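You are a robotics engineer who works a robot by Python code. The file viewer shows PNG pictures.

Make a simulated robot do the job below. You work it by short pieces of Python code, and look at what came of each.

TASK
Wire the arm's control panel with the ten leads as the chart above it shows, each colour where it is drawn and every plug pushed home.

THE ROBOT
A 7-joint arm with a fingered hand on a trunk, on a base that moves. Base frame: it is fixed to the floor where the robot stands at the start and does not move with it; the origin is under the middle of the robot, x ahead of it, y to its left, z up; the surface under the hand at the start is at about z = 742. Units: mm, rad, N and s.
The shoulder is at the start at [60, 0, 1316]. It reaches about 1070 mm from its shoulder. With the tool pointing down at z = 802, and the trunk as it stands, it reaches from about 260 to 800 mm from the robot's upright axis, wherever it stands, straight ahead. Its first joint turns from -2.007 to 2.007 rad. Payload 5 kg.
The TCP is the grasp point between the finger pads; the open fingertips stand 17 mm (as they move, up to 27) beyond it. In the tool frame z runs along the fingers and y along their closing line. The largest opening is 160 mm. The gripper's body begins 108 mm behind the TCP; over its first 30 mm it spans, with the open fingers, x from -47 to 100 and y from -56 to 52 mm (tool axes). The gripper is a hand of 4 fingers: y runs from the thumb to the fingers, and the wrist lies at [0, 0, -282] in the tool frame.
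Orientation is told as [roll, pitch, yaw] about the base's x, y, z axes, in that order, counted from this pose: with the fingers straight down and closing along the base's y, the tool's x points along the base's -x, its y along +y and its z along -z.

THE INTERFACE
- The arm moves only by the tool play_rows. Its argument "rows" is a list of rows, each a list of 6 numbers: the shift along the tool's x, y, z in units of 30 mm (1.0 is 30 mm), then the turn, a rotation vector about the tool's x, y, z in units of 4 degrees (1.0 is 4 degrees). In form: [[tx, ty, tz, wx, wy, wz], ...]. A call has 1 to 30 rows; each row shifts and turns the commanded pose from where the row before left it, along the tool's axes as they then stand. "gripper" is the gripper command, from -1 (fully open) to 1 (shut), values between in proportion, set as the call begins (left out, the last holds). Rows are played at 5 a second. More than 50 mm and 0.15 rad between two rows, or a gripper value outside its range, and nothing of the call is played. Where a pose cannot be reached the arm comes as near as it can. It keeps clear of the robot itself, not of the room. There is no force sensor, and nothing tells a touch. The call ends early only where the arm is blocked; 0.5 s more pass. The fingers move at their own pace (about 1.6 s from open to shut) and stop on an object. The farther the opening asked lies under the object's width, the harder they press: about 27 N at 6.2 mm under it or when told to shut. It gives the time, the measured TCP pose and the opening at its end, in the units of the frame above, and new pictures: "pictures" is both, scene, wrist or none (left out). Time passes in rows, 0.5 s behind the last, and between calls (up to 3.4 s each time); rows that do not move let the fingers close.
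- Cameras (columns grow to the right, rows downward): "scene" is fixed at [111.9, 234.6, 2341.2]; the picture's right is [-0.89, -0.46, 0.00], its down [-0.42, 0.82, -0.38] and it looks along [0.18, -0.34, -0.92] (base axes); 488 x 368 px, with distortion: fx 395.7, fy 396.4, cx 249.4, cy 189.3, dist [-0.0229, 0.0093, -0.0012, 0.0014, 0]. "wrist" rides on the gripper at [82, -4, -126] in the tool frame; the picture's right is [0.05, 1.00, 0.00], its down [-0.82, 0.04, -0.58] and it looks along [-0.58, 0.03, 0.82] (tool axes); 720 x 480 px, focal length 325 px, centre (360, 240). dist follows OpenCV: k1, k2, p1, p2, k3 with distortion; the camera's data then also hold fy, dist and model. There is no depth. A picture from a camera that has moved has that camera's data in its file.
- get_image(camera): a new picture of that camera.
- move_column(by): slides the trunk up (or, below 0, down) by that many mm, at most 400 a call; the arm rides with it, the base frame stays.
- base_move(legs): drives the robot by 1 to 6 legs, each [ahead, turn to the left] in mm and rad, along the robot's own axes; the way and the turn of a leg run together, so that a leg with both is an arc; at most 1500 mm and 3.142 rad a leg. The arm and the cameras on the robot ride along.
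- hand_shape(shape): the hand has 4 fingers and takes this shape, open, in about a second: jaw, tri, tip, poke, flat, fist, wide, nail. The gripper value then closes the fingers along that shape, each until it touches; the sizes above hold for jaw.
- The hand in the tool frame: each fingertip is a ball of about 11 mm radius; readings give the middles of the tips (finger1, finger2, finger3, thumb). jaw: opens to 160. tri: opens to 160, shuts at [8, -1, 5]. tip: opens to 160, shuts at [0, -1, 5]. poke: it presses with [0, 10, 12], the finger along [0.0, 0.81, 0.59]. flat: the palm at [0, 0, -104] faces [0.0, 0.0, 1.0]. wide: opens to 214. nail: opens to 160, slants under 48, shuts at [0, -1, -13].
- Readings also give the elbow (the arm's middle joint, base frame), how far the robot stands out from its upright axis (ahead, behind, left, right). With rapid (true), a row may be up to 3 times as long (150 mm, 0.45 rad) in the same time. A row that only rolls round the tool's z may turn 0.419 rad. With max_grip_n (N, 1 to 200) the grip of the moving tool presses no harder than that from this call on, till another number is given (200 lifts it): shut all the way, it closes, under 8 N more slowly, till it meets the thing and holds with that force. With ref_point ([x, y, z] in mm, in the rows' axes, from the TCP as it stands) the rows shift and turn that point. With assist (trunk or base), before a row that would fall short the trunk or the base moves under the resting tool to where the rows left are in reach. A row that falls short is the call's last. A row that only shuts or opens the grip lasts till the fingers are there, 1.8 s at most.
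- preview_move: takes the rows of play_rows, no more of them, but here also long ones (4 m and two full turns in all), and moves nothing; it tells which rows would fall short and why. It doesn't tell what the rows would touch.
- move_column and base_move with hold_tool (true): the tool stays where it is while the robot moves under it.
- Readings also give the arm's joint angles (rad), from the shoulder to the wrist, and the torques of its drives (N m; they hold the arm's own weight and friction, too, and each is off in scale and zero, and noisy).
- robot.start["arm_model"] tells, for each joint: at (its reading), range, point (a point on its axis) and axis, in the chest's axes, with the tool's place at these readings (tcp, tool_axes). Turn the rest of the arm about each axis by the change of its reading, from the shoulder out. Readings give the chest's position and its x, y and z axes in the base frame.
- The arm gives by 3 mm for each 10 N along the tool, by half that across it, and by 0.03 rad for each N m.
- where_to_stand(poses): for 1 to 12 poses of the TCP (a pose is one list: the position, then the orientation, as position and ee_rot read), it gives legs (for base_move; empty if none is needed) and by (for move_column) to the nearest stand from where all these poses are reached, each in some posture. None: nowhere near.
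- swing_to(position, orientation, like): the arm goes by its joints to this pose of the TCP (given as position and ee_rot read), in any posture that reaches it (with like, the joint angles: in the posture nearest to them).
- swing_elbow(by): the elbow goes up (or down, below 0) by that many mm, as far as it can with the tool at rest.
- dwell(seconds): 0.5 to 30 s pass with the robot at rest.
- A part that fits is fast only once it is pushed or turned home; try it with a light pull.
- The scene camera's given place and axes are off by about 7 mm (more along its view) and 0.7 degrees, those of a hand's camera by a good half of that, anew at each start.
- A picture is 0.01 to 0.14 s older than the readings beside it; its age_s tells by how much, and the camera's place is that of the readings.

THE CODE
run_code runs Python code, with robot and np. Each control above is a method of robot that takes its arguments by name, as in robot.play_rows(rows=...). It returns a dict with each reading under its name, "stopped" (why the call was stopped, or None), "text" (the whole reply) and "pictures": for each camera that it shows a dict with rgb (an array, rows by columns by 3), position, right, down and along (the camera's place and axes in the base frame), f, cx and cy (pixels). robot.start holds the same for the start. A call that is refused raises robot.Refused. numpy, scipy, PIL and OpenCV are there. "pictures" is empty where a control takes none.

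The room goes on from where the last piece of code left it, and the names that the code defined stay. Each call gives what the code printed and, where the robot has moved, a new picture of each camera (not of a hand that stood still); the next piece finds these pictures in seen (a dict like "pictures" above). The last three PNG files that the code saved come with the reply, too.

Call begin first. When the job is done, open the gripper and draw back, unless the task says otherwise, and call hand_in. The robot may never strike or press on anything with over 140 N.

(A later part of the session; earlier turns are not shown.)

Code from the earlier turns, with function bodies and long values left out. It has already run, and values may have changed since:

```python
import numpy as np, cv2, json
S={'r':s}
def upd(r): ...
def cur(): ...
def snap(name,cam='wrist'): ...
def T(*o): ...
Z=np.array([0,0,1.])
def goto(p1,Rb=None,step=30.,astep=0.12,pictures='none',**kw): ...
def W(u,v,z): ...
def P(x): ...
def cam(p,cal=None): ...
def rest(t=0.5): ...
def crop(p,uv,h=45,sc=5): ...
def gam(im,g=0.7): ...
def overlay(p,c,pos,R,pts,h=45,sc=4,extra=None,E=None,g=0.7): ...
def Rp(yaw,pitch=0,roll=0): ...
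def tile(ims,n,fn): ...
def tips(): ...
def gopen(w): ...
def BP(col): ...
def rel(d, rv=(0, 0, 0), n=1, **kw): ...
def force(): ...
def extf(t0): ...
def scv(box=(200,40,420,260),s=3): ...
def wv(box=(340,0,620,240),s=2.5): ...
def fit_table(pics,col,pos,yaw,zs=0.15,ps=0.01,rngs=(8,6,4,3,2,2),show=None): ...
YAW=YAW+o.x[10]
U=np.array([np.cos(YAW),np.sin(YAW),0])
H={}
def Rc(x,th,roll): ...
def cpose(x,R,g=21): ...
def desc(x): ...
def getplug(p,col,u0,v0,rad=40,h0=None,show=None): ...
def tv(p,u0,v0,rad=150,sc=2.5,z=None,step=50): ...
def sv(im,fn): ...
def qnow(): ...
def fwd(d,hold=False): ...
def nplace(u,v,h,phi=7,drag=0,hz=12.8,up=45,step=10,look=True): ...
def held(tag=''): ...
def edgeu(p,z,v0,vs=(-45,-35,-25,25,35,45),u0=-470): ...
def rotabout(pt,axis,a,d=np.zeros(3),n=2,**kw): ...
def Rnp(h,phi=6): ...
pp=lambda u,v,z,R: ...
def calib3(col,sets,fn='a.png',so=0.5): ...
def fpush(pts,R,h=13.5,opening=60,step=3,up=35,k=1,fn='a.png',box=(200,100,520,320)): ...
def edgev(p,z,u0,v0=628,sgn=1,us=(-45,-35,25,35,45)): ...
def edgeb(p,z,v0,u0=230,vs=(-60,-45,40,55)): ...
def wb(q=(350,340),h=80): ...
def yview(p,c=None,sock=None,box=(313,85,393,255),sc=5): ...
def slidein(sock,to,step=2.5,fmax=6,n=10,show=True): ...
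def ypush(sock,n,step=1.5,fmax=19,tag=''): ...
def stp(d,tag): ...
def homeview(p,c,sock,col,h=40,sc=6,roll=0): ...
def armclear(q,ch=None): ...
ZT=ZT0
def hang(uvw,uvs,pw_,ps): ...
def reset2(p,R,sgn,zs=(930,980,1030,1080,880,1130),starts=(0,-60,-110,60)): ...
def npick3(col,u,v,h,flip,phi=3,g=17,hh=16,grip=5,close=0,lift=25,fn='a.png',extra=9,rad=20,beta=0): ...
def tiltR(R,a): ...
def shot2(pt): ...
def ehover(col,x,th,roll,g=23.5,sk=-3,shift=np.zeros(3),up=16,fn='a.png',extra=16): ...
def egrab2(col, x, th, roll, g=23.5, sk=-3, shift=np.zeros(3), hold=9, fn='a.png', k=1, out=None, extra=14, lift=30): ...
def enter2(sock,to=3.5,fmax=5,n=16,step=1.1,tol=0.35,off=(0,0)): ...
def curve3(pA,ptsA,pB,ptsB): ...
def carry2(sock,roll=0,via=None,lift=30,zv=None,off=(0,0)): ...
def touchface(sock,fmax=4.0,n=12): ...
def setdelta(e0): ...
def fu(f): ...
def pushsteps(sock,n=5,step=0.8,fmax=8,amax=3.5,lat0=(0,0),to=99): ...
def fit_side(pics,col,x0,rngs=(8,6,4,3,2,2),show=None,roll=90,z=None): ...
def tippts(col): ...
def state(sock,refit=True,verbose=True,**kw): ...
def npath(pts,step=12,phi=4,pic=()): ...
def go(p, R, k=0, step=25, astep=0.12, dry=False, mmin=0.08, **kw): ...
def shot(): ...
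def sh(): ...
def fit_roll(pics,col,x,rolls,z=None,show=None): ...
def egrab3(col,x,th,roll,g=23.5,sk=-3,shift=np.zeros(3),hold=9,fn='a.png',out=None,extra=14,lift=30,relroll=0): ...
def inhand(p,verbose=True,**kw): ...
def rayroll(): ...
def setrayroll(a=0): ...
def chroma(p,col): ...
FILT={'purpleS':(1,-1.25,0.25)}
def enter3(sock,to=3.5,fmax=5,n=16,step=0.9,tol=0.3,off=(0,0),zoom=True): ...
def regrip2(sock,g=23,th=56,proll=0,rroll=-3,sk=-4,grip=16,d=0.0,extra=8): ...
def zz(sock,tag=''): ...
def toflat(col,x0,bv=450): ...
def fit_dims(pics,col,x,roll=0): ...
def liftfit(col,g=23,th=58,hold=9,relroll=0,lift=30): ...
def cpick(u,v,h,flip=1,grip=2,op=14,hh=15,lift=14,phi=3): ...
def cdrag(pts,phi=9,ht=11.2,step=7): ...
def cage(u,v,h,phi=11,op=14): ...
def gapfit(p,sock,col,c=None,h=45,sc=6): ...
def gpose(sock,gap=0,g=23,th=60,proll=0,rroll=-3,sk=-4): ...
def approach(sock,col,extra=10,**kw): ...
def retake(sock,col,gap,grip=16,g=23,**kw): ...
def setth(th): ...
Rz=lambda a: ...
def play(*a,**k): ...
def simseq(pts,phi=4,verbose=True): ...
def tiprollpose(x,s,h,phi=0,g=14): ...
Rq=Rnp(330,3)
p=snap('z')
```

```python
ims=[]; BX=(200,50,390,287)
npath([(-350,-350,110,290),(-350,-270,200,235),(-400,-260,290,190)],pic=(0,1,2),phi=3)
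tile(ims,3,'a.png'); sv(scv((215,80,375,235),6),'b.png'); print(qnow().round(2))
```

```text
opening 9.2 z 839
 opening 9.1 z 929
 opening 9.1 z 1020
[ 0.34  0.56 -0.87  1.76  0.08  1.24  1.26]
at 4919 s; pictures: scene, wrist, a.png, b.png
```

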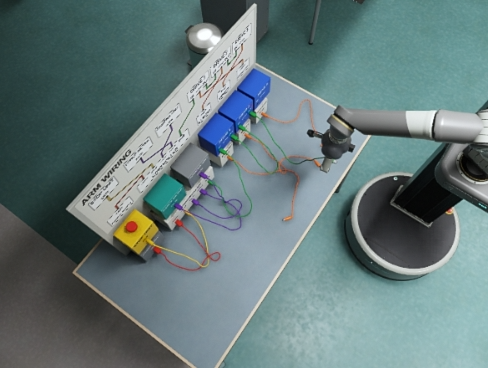

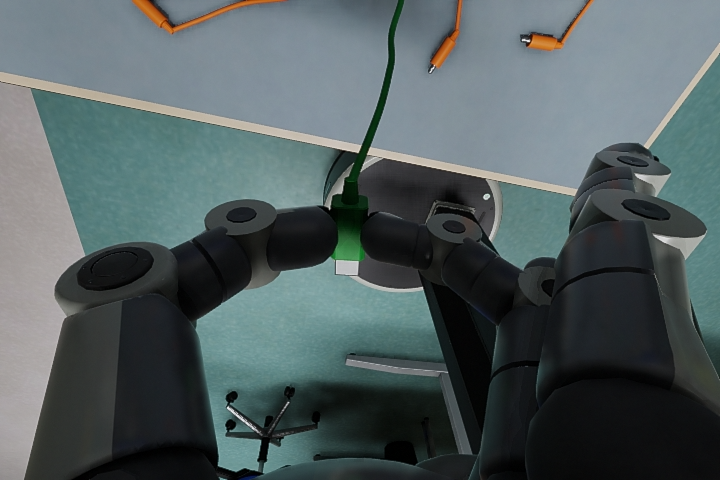

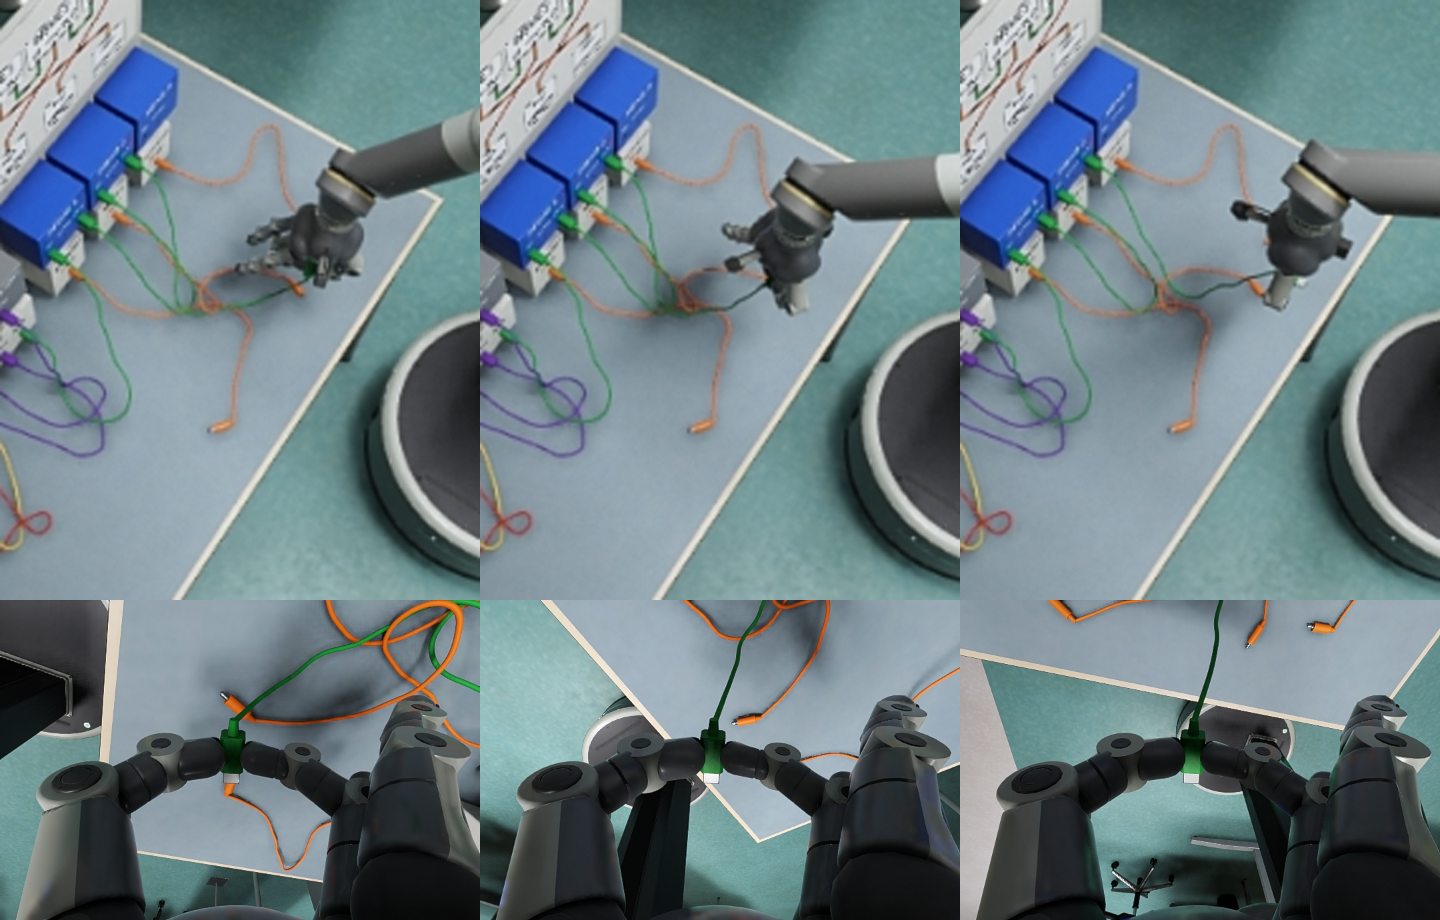

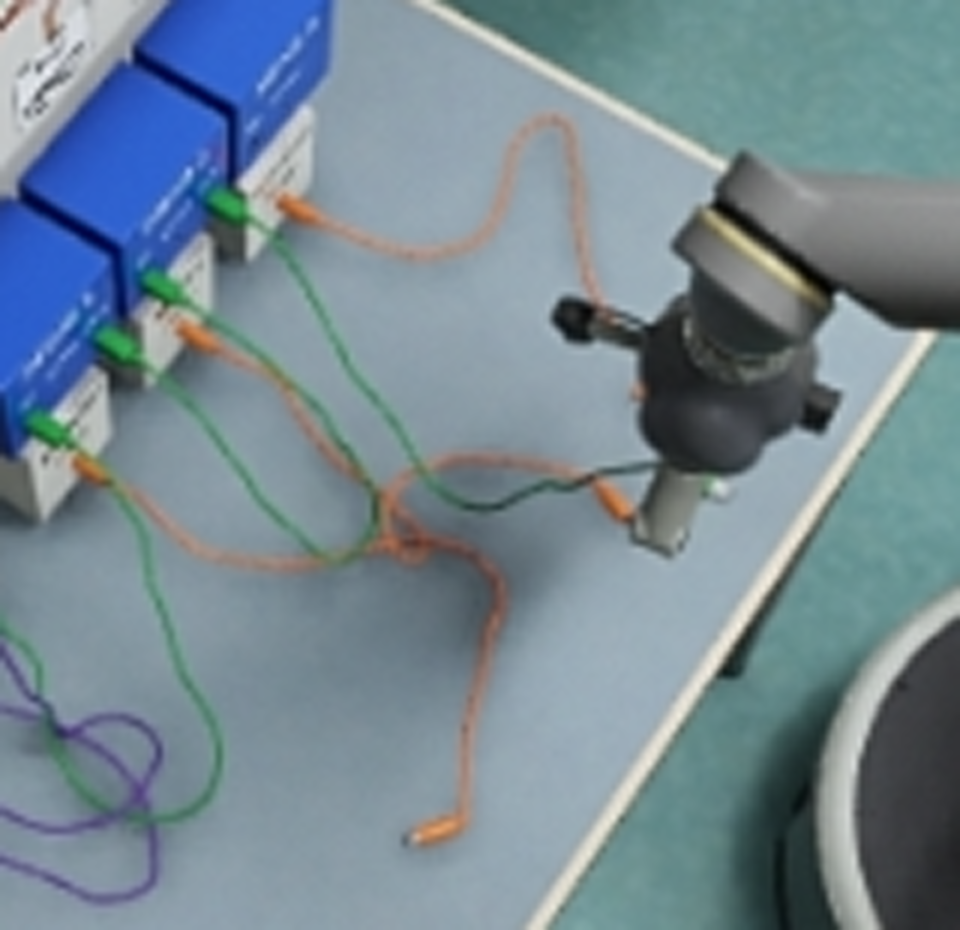

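```python
ims=[]; BX=(200,50,390,287)
npath([(-430,-380,250,175)],phi=3)
fwd(235,hold=True); print(held(),qnow().round(2))
simseq([(-440,-385,130,140),(-450,-375,50,100),(-459.5,-370,16,88)],phi=2)
```

```text
opening 8.9 z 979
base [-855.61 -352.96] 89.0 None []
 opening 7.2 z 979
True [ 0.83  0.42 -1.02  2.14  0.17  0.95  0.85]
(-440, -385, 130, 140) (0, -35, {'q': array([ 1.37,  0.53, -0.44,  2.18,  0.23,  0.6 ,  1.58]), 'margin': np.float64(0.38), 'q6min': np.float64(0.6), 'err': np.float64(0.0)})
(-450, -375, 50, 100) (0, -40, {'q': array([ 1.6 ,  0.69, -0.17,  2.18,  0.2 ,  0.38,  2.41]), 'margin': np.float64(0.36), 'q6min': np.float64(0.38), 'err': np.float64(0.001)})
(-459.5, -370, 16, 88) (0, -12, {'q': array([ 1.63,  0.76, -0.12,  2.18,  0.26,  0.29,  2.61]), 'margin': np.float64(0.32), 'q6min': np.float64(0.29), 'err': np.float64(0.001)})
at 4929 s; pictures: scene, wrist
```

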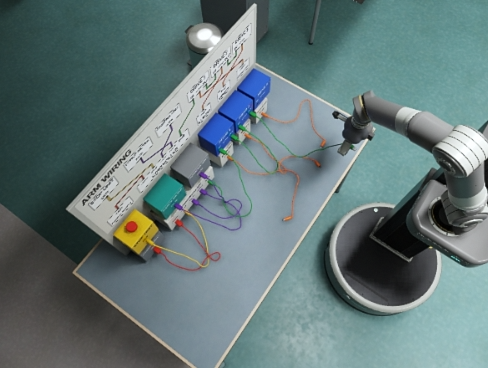

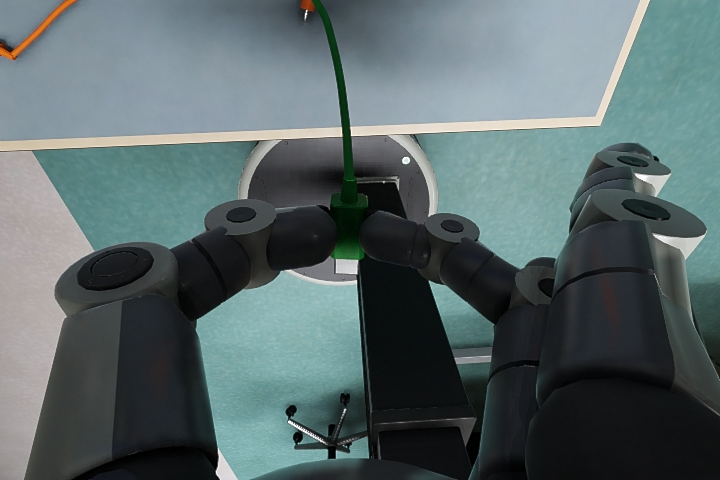

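```python
ims=[]
npath([(-440,-395,130,140),(-448,-385,50,100),(-457,-372,26,88)],phi=2,pic=(1,2))
tile(ims,2,'a.png'); print(qnow().round(2))
```

```text
opening 7.2 z 857
 opening 7.2 z 780
 opening 7.2 z 754
[ 0.99  1.01 -0.84  2.18  1.13  0.82  1.69]
at 4935 s; pictures: scene, wrist, a.png
```

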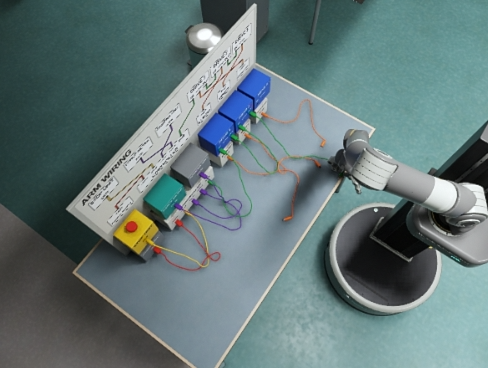

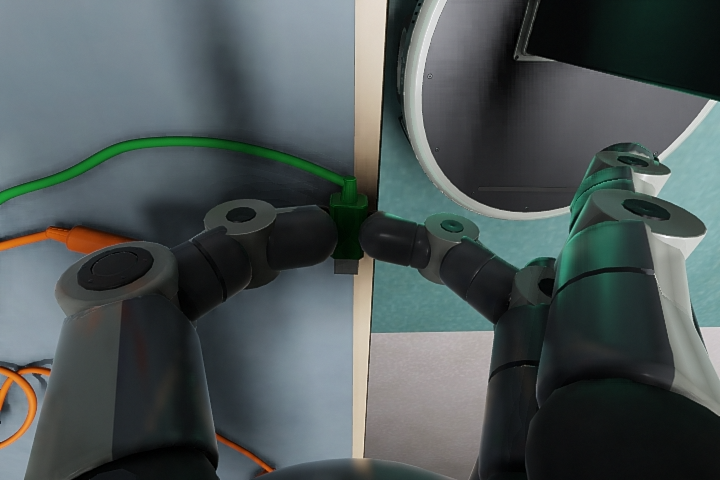

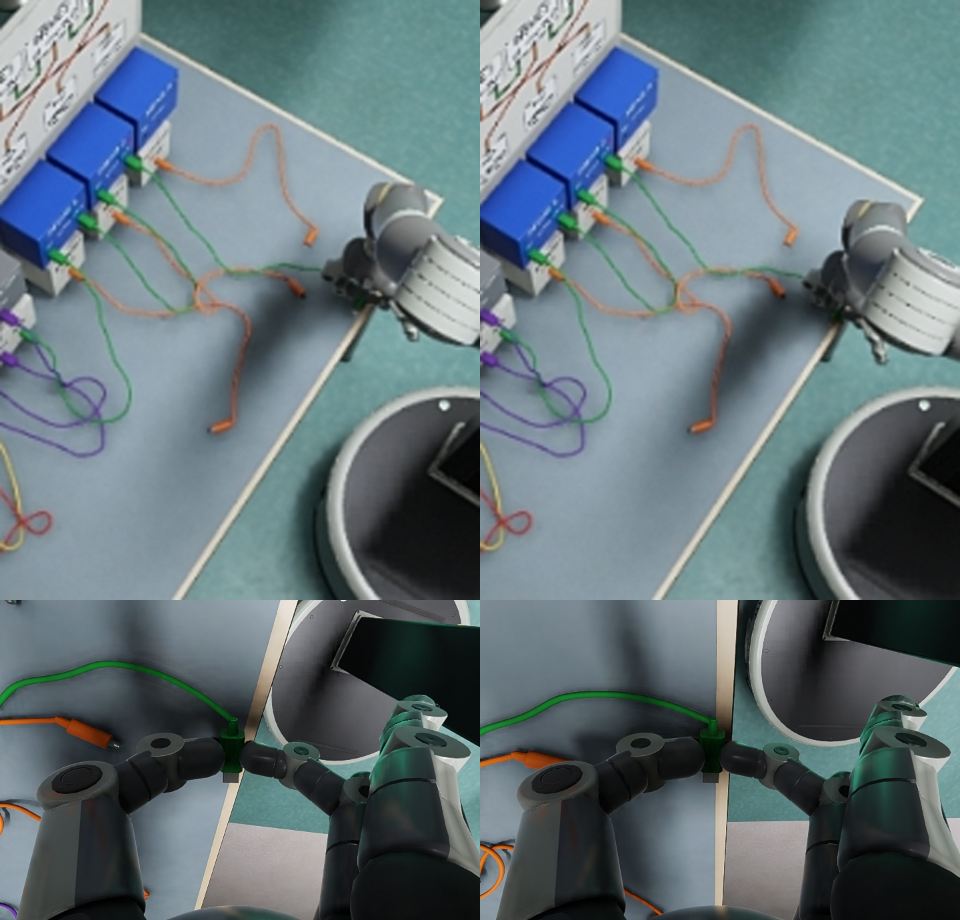

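```python
x=nplace(-459,-370,90,phi=2,hz=16); print(desc(x))
```

```text
tips [ 9.5 17.9  7.7 19. ] [-0.6 -0.8  5.1]
plug green P [-460.97 -353.02  748.2 ] yaw 107.4 pitch,roll [-0.   -0.01] bias -0.56 n 71 med 0.12
(-461.0,-353.0) h107.4
at 4941 s; pictures: scene, wrist, b.png
```

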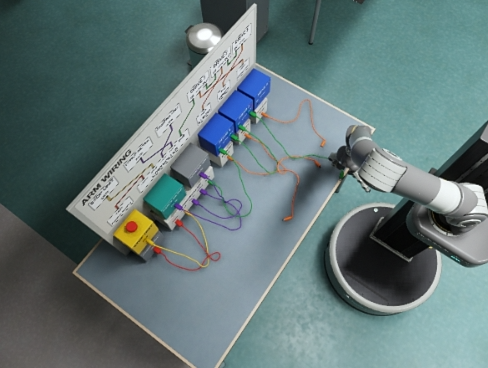

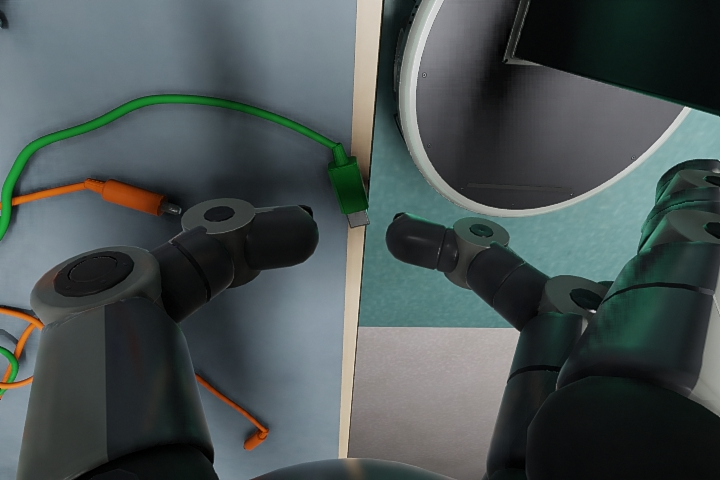

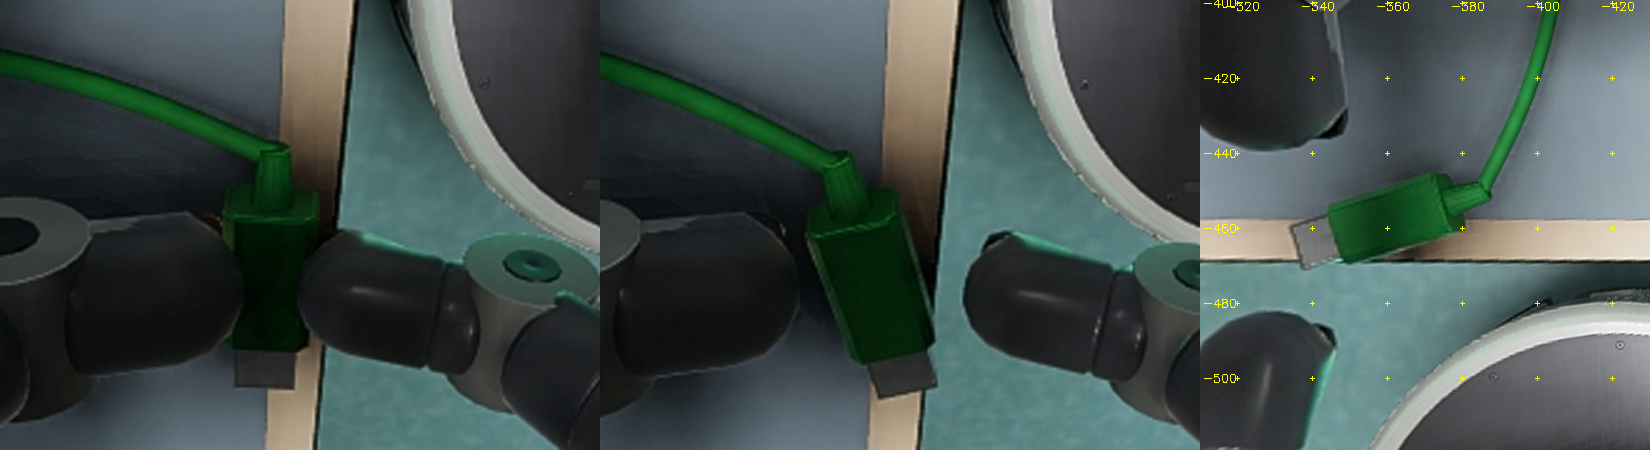

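```python
x0_=x.copy()
goto(cur()[0]+Z*130+U*40,cur()[1]); upd(robot.hand_shape(shape='tip'))
Rq=Rnp(170,2); go(pp(-400,-400,200,Rq),Rq); print(qnow().round(2))
fwd(-430,hold=True)
Rq=Rc(x0_,58,-12); reset2(cpose(x0_,Rq,23),Rq,-1)
x,de=ehover('green',x0_,58,-12,sk=-3)
```

```text
[ 1.07  0.56 -0.83  2.05  0.31  0.9   0.83]
base [-862.28 -785.86] 89.2 None []
swung 980 (np.float64(133.0), array([-455., -532.,  912.]), array([-215., -378.,  980.]))
pos [88.8, -596.6, 980.0] rot [0.443, 0.979, -1.076] open 159.3 q [1.299, 0.557, -0.021, 2.135, -1.356, -1.237, 2.154] t 4960.5
plug green P [-460.05 -353.18  748.2 ] yaw 107.9 pitch,roll [ 0.   -0.01] bias -1.26 n 59 med 0.11
plug green P [-461.28 -353.06  748.2 ] yaw 107.5 pitch,roll [ 0.01 -0.04] bias -0.67 n 80 med 0.1
edge [-468.8 -468.8 -468.7 -468.7 -468.7] axis at pinch [-454.2 -375.5  748.2] from edge 14.5
at 4968 s; pictures: scene, wrist, a.png
```

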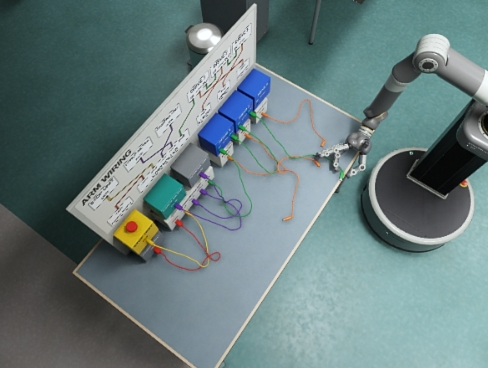

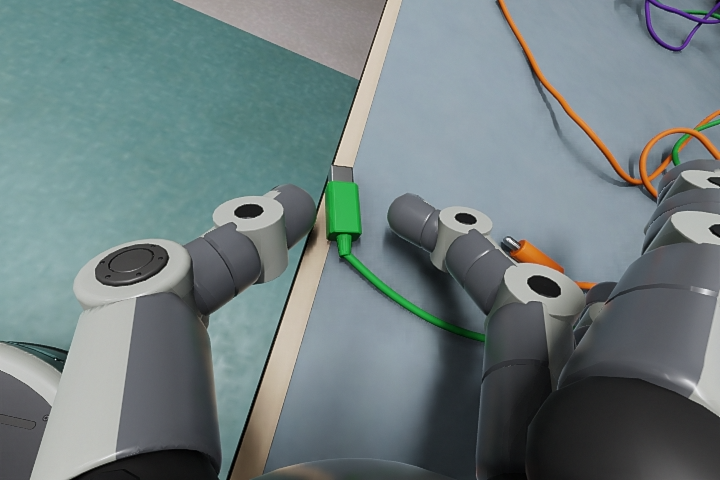

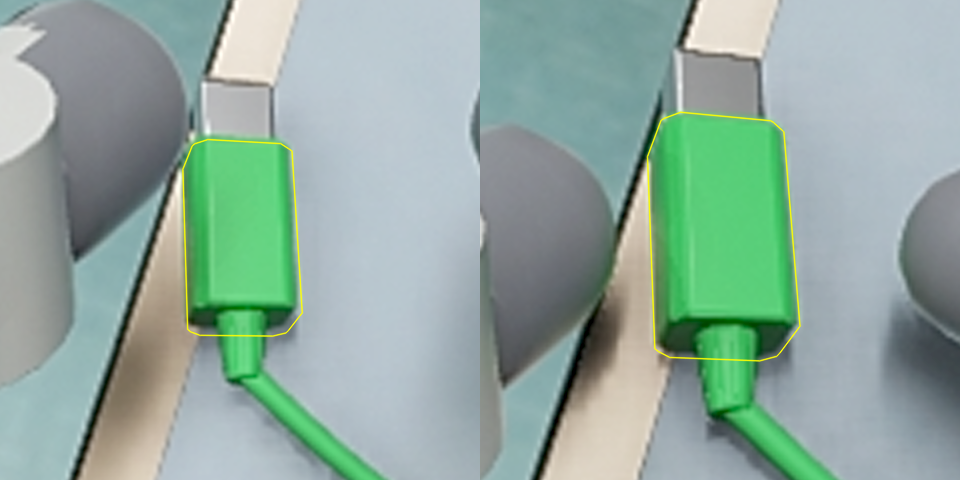

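```python
x[:3]+=Rp(x[3])[:,0]
try: egrab2('green',x,58,-12,g=24.5,sk=-9,shift=-U*7.5,extra=25,hold=9)
except RuntimeError as e: print(e)
```

```text
tips [72.4 14.8 23.4 -0.2] [ 1.5  0.8 -1.8] drop 3.0
21.9 [0.1, 22.0, 4.6] [-0.1, -18.1, 3.6] [13.5  4.3] [-0.   0.7 -0.8]
21.7 [-0.2, 22.0, 4.4] [-0.1, -18.1, 3.6] [14.5  5.4] [ 0.5  1.  -1.4]
21.6 [-0.2, 22.0, 4.4] [-0.1, -18.1, 3.6] [14.8  5.7] [ 0.3  0.4 -0.5]
bad pinch
at 4979 s; pictures: scene, wrist, a.png
```

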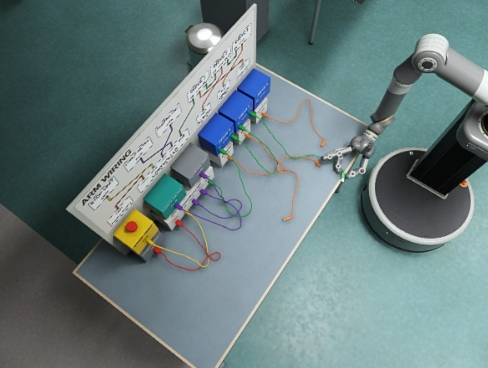

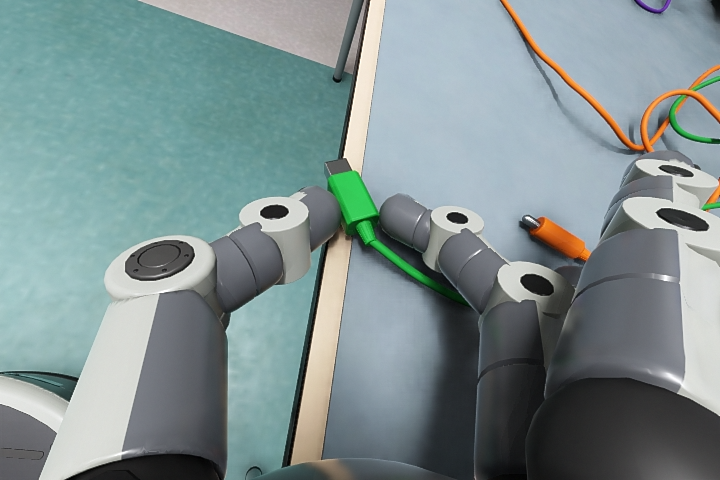

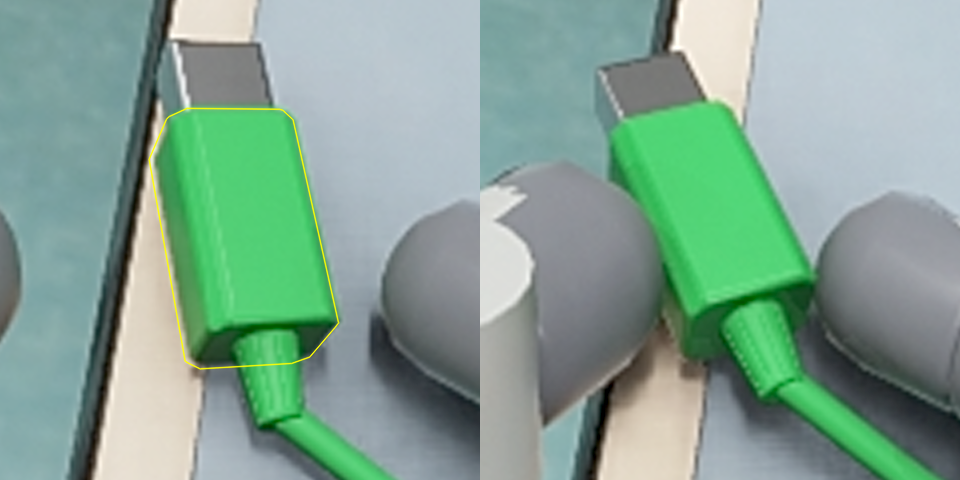

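```python
ims=[]
def pcw(): t_=tips(); return (t_[1]+t_[3])/2
print(P(pcw()).round(1))
rotabout(pcw(),Z,np.radians(-12),n=4); rest(); print(S['r']['opening'],P(pcw()).round(1),(tips()[:,2]-ZT).round(1)); ims.append(gam(crop(snap('e3'),(355,205),70,4)))
tile(ims,1,'a.png')
```

```text
[-458.9 -375.7  753.8]
21.6 [-458.9 -375.7  753.8] [70.5 16.7 16.8  7.6]
at 4979 s; pictures: scene, wrist, a.png
```

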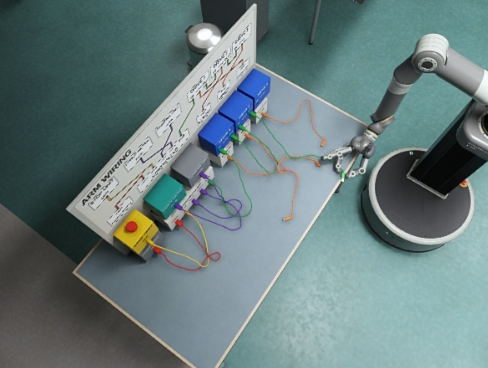

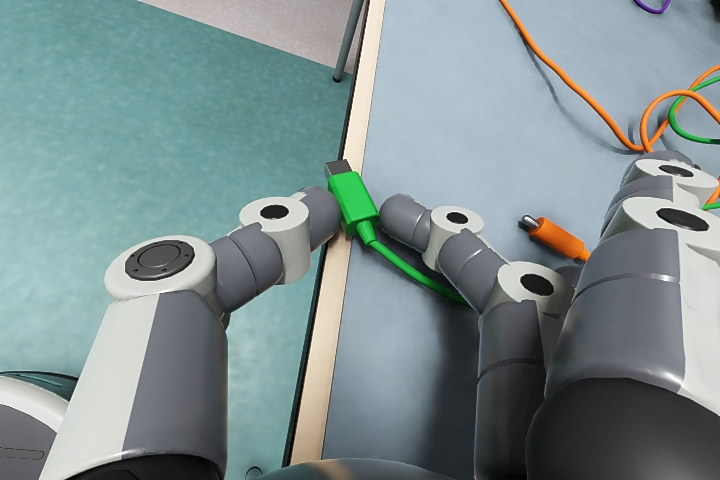

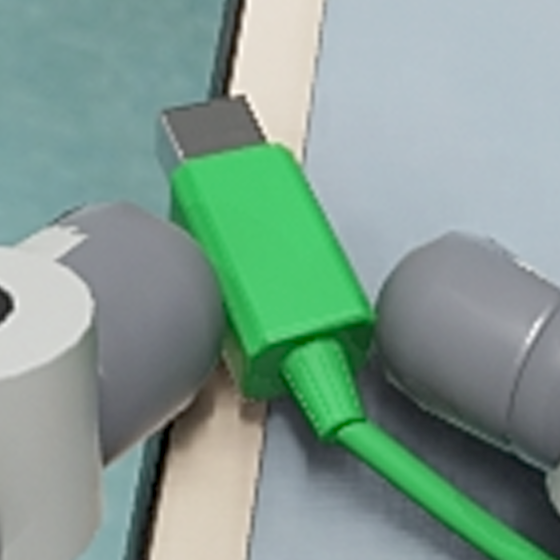

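```python
ims=[]; t0=force()[1]
rotabout(pcw(),Z,-14,d=Z*1.5,n=4); rest(); print(S['r']['opening'],P(pcw()).round(1),(tips()[:,2]-ZT).round(1),extf(t0).round(1)); ims.append(gam(crop(snap('e3'),(355,205),70,4)))
if S['r']['opening']>14:
    rel(-U*14,n=4); rest(); ims.append(gam(crop(snap('e3'),(355,205),70,4))); print(S['r']['opening'],extf(t0).round(1))
    rel(U*12.5,n=4); rest(); ims.append(gam(crop(snap('e3'),(355,205),70,4))); print(S['r']['opening'],P(pcw()).round(1),(tips()[:,2]-ZT).round(1),extf(t0).round(1))
tile(ims,len(ims),'a.png')
```

```text
21.6 [-460.6 -376.6  756.7] [73.  19.5 19.2 10.5] [ 1.9 -0.   0.4]
21.6 [2.5 0.1 0.2]
21.6 [-462.3 -376.8  756.2] [72.5 19.  18.7 10. ] [ 1.8 -0.6  1. ]
at 4984 s; pictures: scene, wrist, a.png
```

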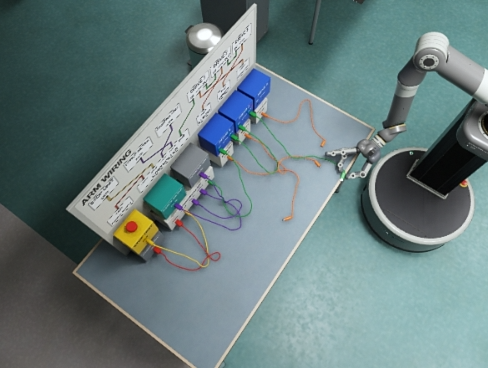

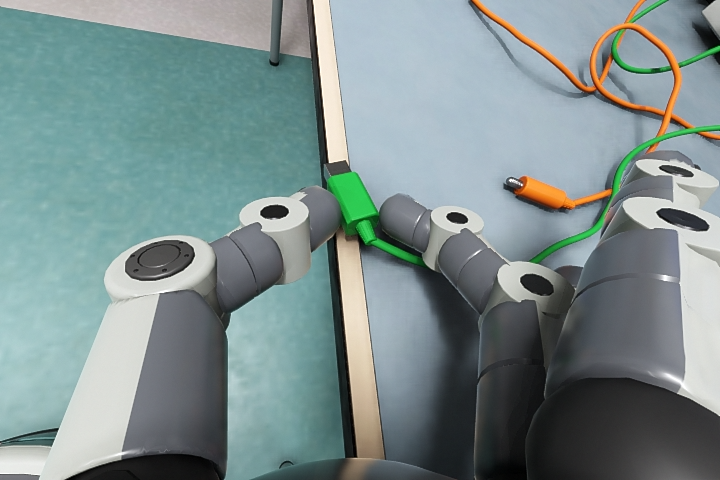

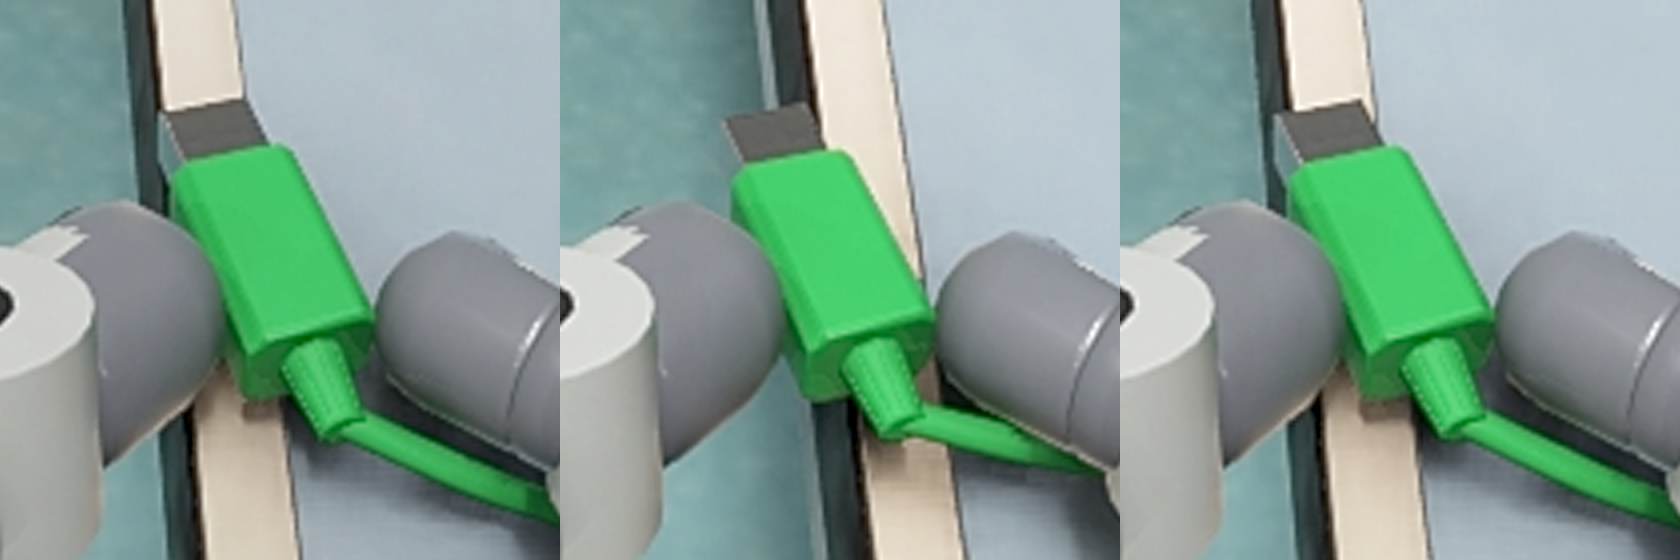

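```python
ims=[]; t0=force()[1]
rel(U*1.2-Z*3,n=2); rel(-Z*2,n=2); print((tips()[:,2]-ZT).round(1),P(pcw()).round(1),extf(t0).round(1))
for w in (22,26,31): play([[0]*6]*2,gripper=gopen(w)); ims.append(gam(crop(snap('e3'),(355,205),70,4)))
rel(Z*12,n=3); rest(); p=snap('eh')
x=fit_table([p],'green',W(-464,-353,ZT+6.5),YAW+np.radians(102),rngs=(10,8,6,4,3,2,2)); ims.append(overlay(p,cam(p),x[:3],Rp(*x[3:6]),BP('green'),h=70))
print(P(x[:3]-24*Rp(x[3])[:,0]).round(1)); tile(ims,4,'a.png')
```

```text
[67.5 12.9 13.7  4.9] [-459.2 -376.6  750.6] [ 0.1  1.6 -0.4]
plug green P [-469.98 -351.    748.2 ] yaw 109.0 pitch,roll [-0. -0.] bias -0.9 n 36 med 0.56
[-462.2 -373.7  748.2]
at 4991 s; pictures: scene, wrist
```

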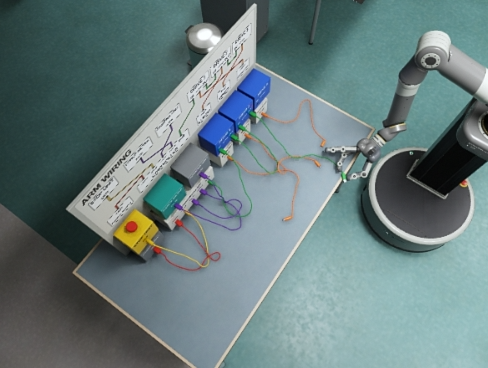

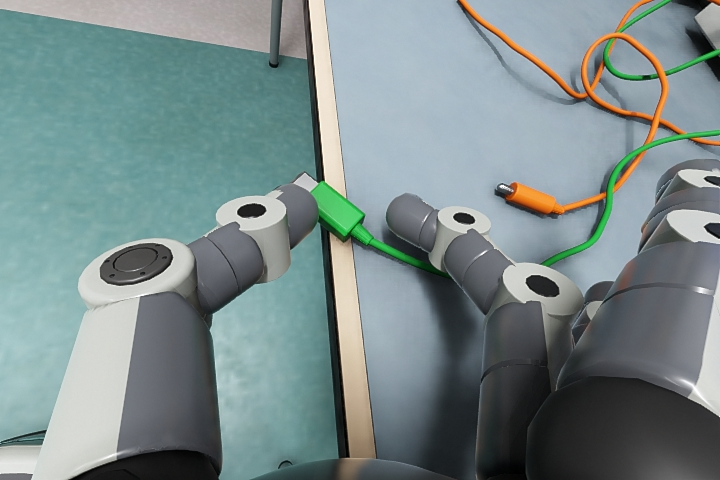

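```python
rel(Z*25,n=3); rest(); p=snap('eh')
x=fit_table([p],'green',W(-476,-353,ZT+6.5),YAW+np.radians(128),rngs=(12,10,8,6,4,3,2,2)); sv(overlay(p,cam(p),x[:3],Rp(*x[3:6]),BP('green'),h=70,sc=6),'a.png')
print(P(x[:3]-24*Rp(x[3])[:,0]).round(1),edgeu(p,ZT,-370,vs=(60,70,-75,-85)))
```

```text
plug green P [-477.3  -356.96  748.2 ] yaw 136.7 pitch,roll [-0.01  0.  ] bias -2.37 n 52 med 0.11
[-459.8 -373.4  748.2] [-470.3 -470.2 -470.2 -470.2]
at 4992 s; pictures: scene, wrist, a.png
```

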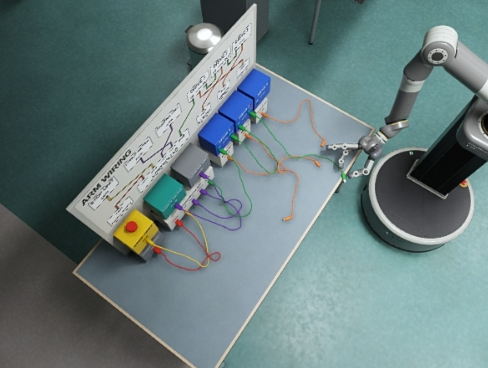

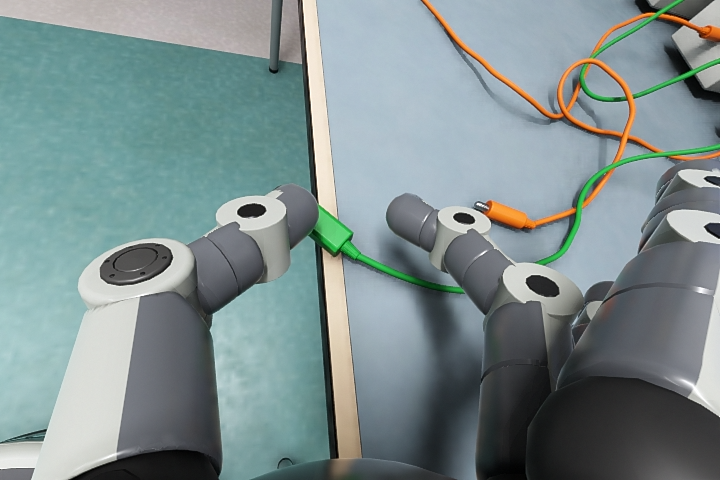

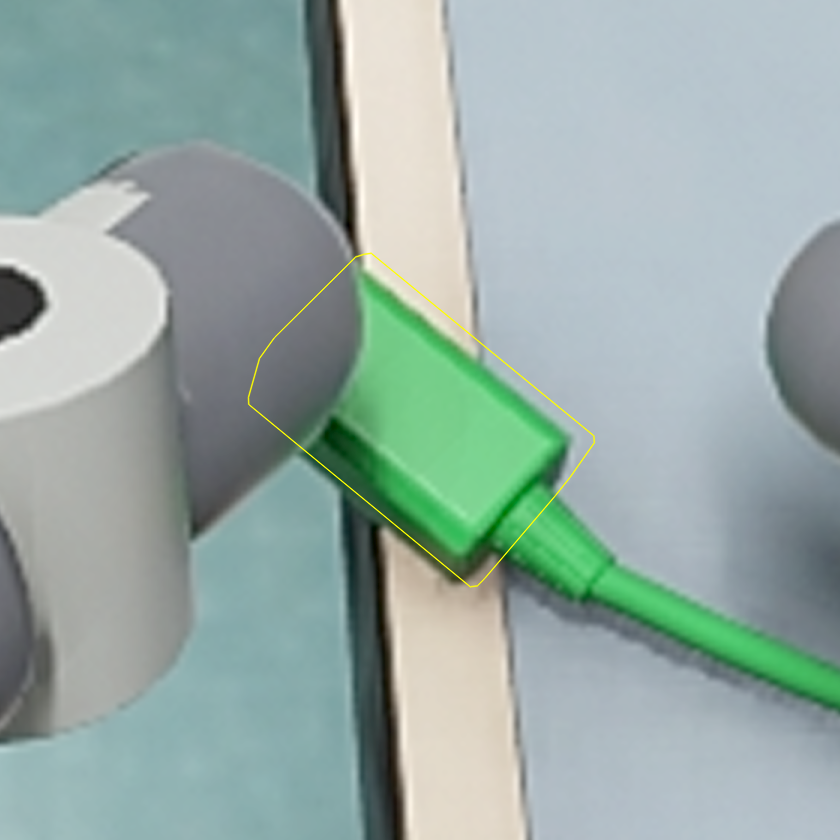

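```python
x0_=x.copy()
goto(cur()[0]+Z*110,cur()[1],15)
fwd(130,hold=True)
H['nail']=dict(flip=1,phi=3,beta=0,col='green',g=19)
Rq=Rnp(137,3); reset2(pp(-462,-372,130,Rq),Rq,+1); print(qnow().round(2))
x=npick3('green',-477,-357,137,1,hh=15.5,g=20,extra=9)
```

```text
base [-861.21 -654.99] 89.1 None []
swung 930 (np.float64(101.0), array([-465., -442.,  868.]), array([-347., -372.,  930.]))
pos [81.6, -588.8, 929.6] rot [0.054, -0.004, -0.885] open 31.3 q [1.061, 0.353, 0.014, 2.131, -0.166, 0.703, -0.503] t 5001.1
[ 1.06  0.35  0.01  2.13 -0.17  0.7  -0.5 ]
plug green P [-478.04 -356.28  748.2 ] yaw 134.0 pitch,roll [-0.01 -0.05] bias -0.71 n 77 med 0.14
plug green P [-478.28 -355.    748.2 ] yaw 134.0 pitch,roll [-0.01 -0.07] bias -0.64 n 87 med 0.2
down [22.4 14.9 21.6 14.3] [-0.   0.3  0.9]
held 6.6 [[30.5, 101.3, 1.0], [-0.1, 13.6, -11.4], [-30.1, 104.4, 0.1], [0.0, -17.8, -12.8]]
at 5015 s; pictures: scene, wrist, a.png
```

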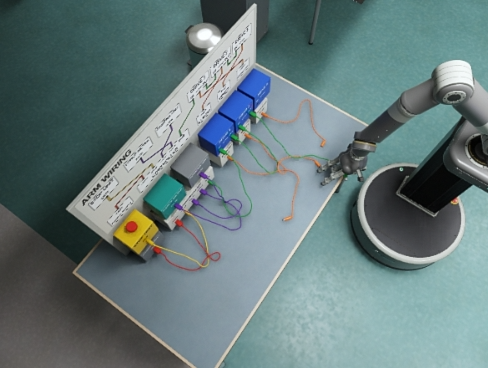

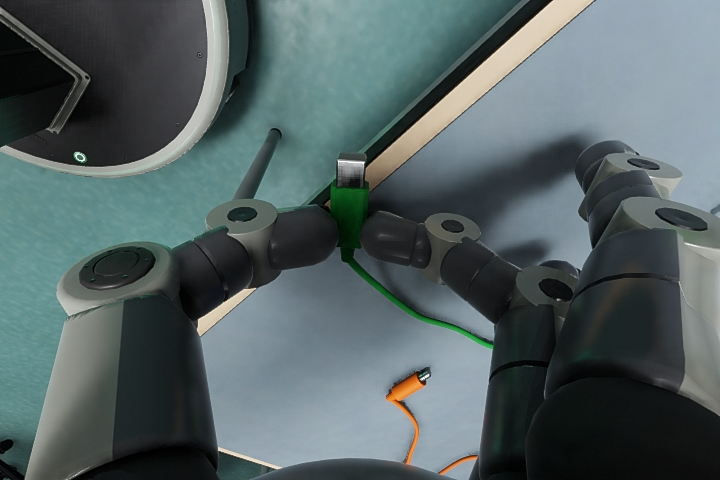

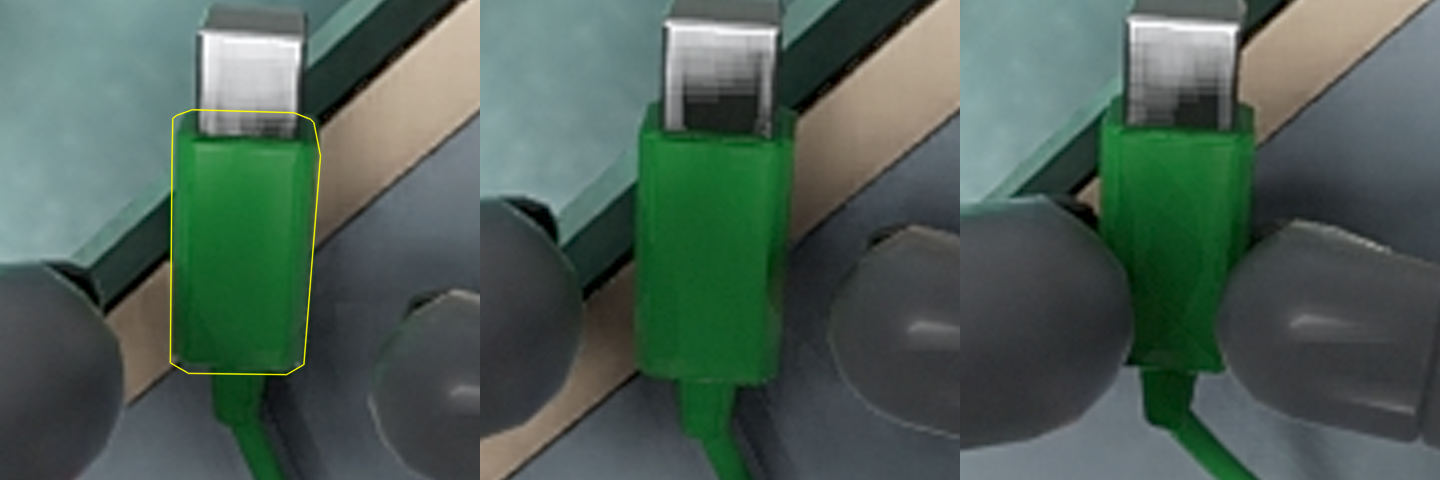

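```python
ims=[]; BX=(200,50,390,287)
npath([(-455,-340,30,100),(-458,-280,26,90),(-460,-225,24,86)],phi=7,pic=(1,2))
tile(ims,2,'a.png')
```

```text
opening 6.6 z 757
 opening 6.6 z 755
 opening 6.6 z 752
at 5020 s; pictures: scene, wrist, a.png
```

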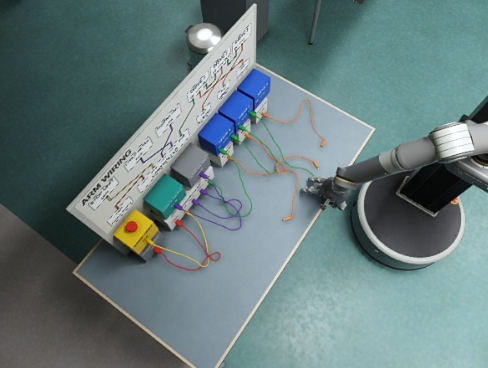

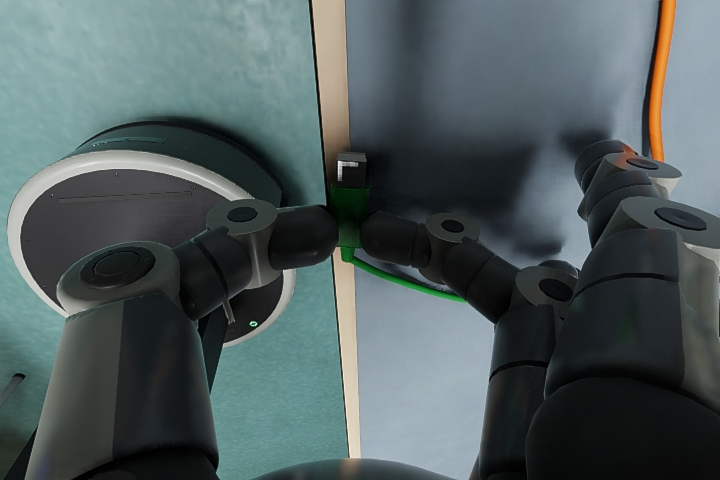

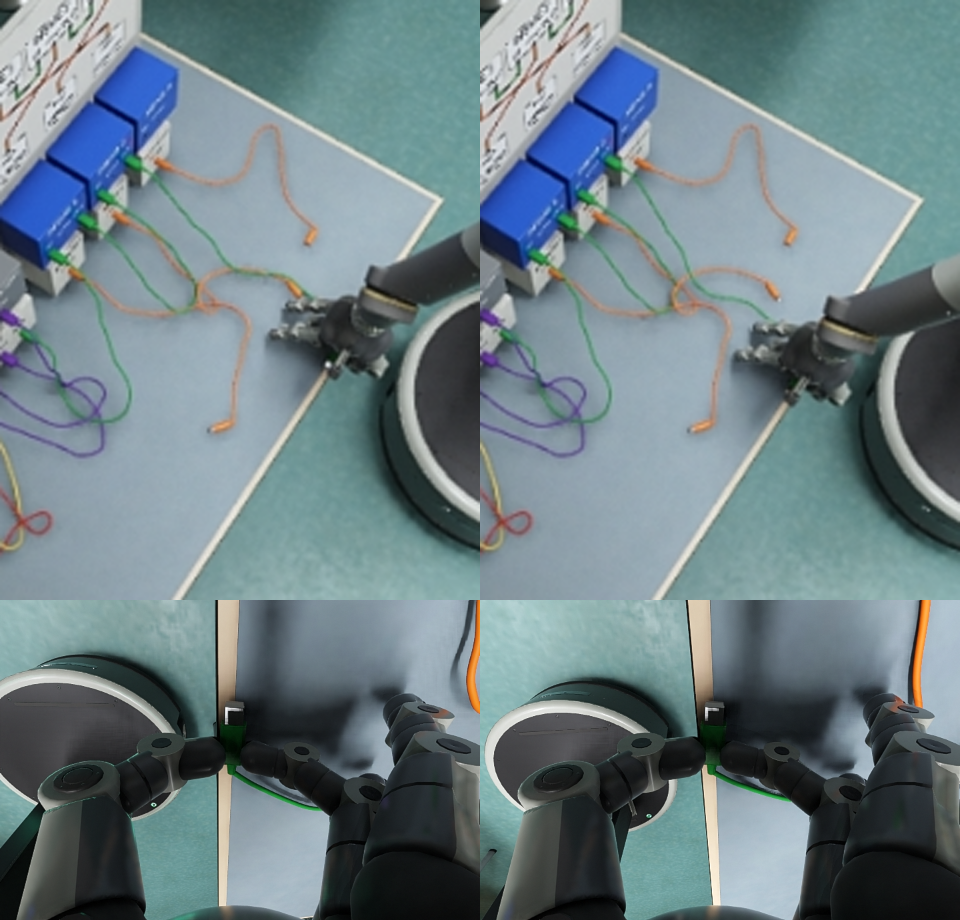

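```python
ims=[]
npath([(-467,-192,22,86),(-461,-197,21,84)],phi=7,pic=(0,1))
tile(ims,2,'a.png')
x=nplace(-461,-198,84,phi=7,hz=15.5); print(desc(x))
```

```text
opening 6.6 z 752
 opening 6.6 z 749
tips [16.3 19.  17.6 15.5] [ 0.7 -0.5  4.2]
plug green P [-469.08 -179.76  748.2 ] yaw 109.6 pitch,roll [ 0.01 -0.03] bias 0.06 n 76 med 0.14
(-469.1,-179.8) h109.6
at 5027 s; pictures: scene, wrist, a.png, b.png
```

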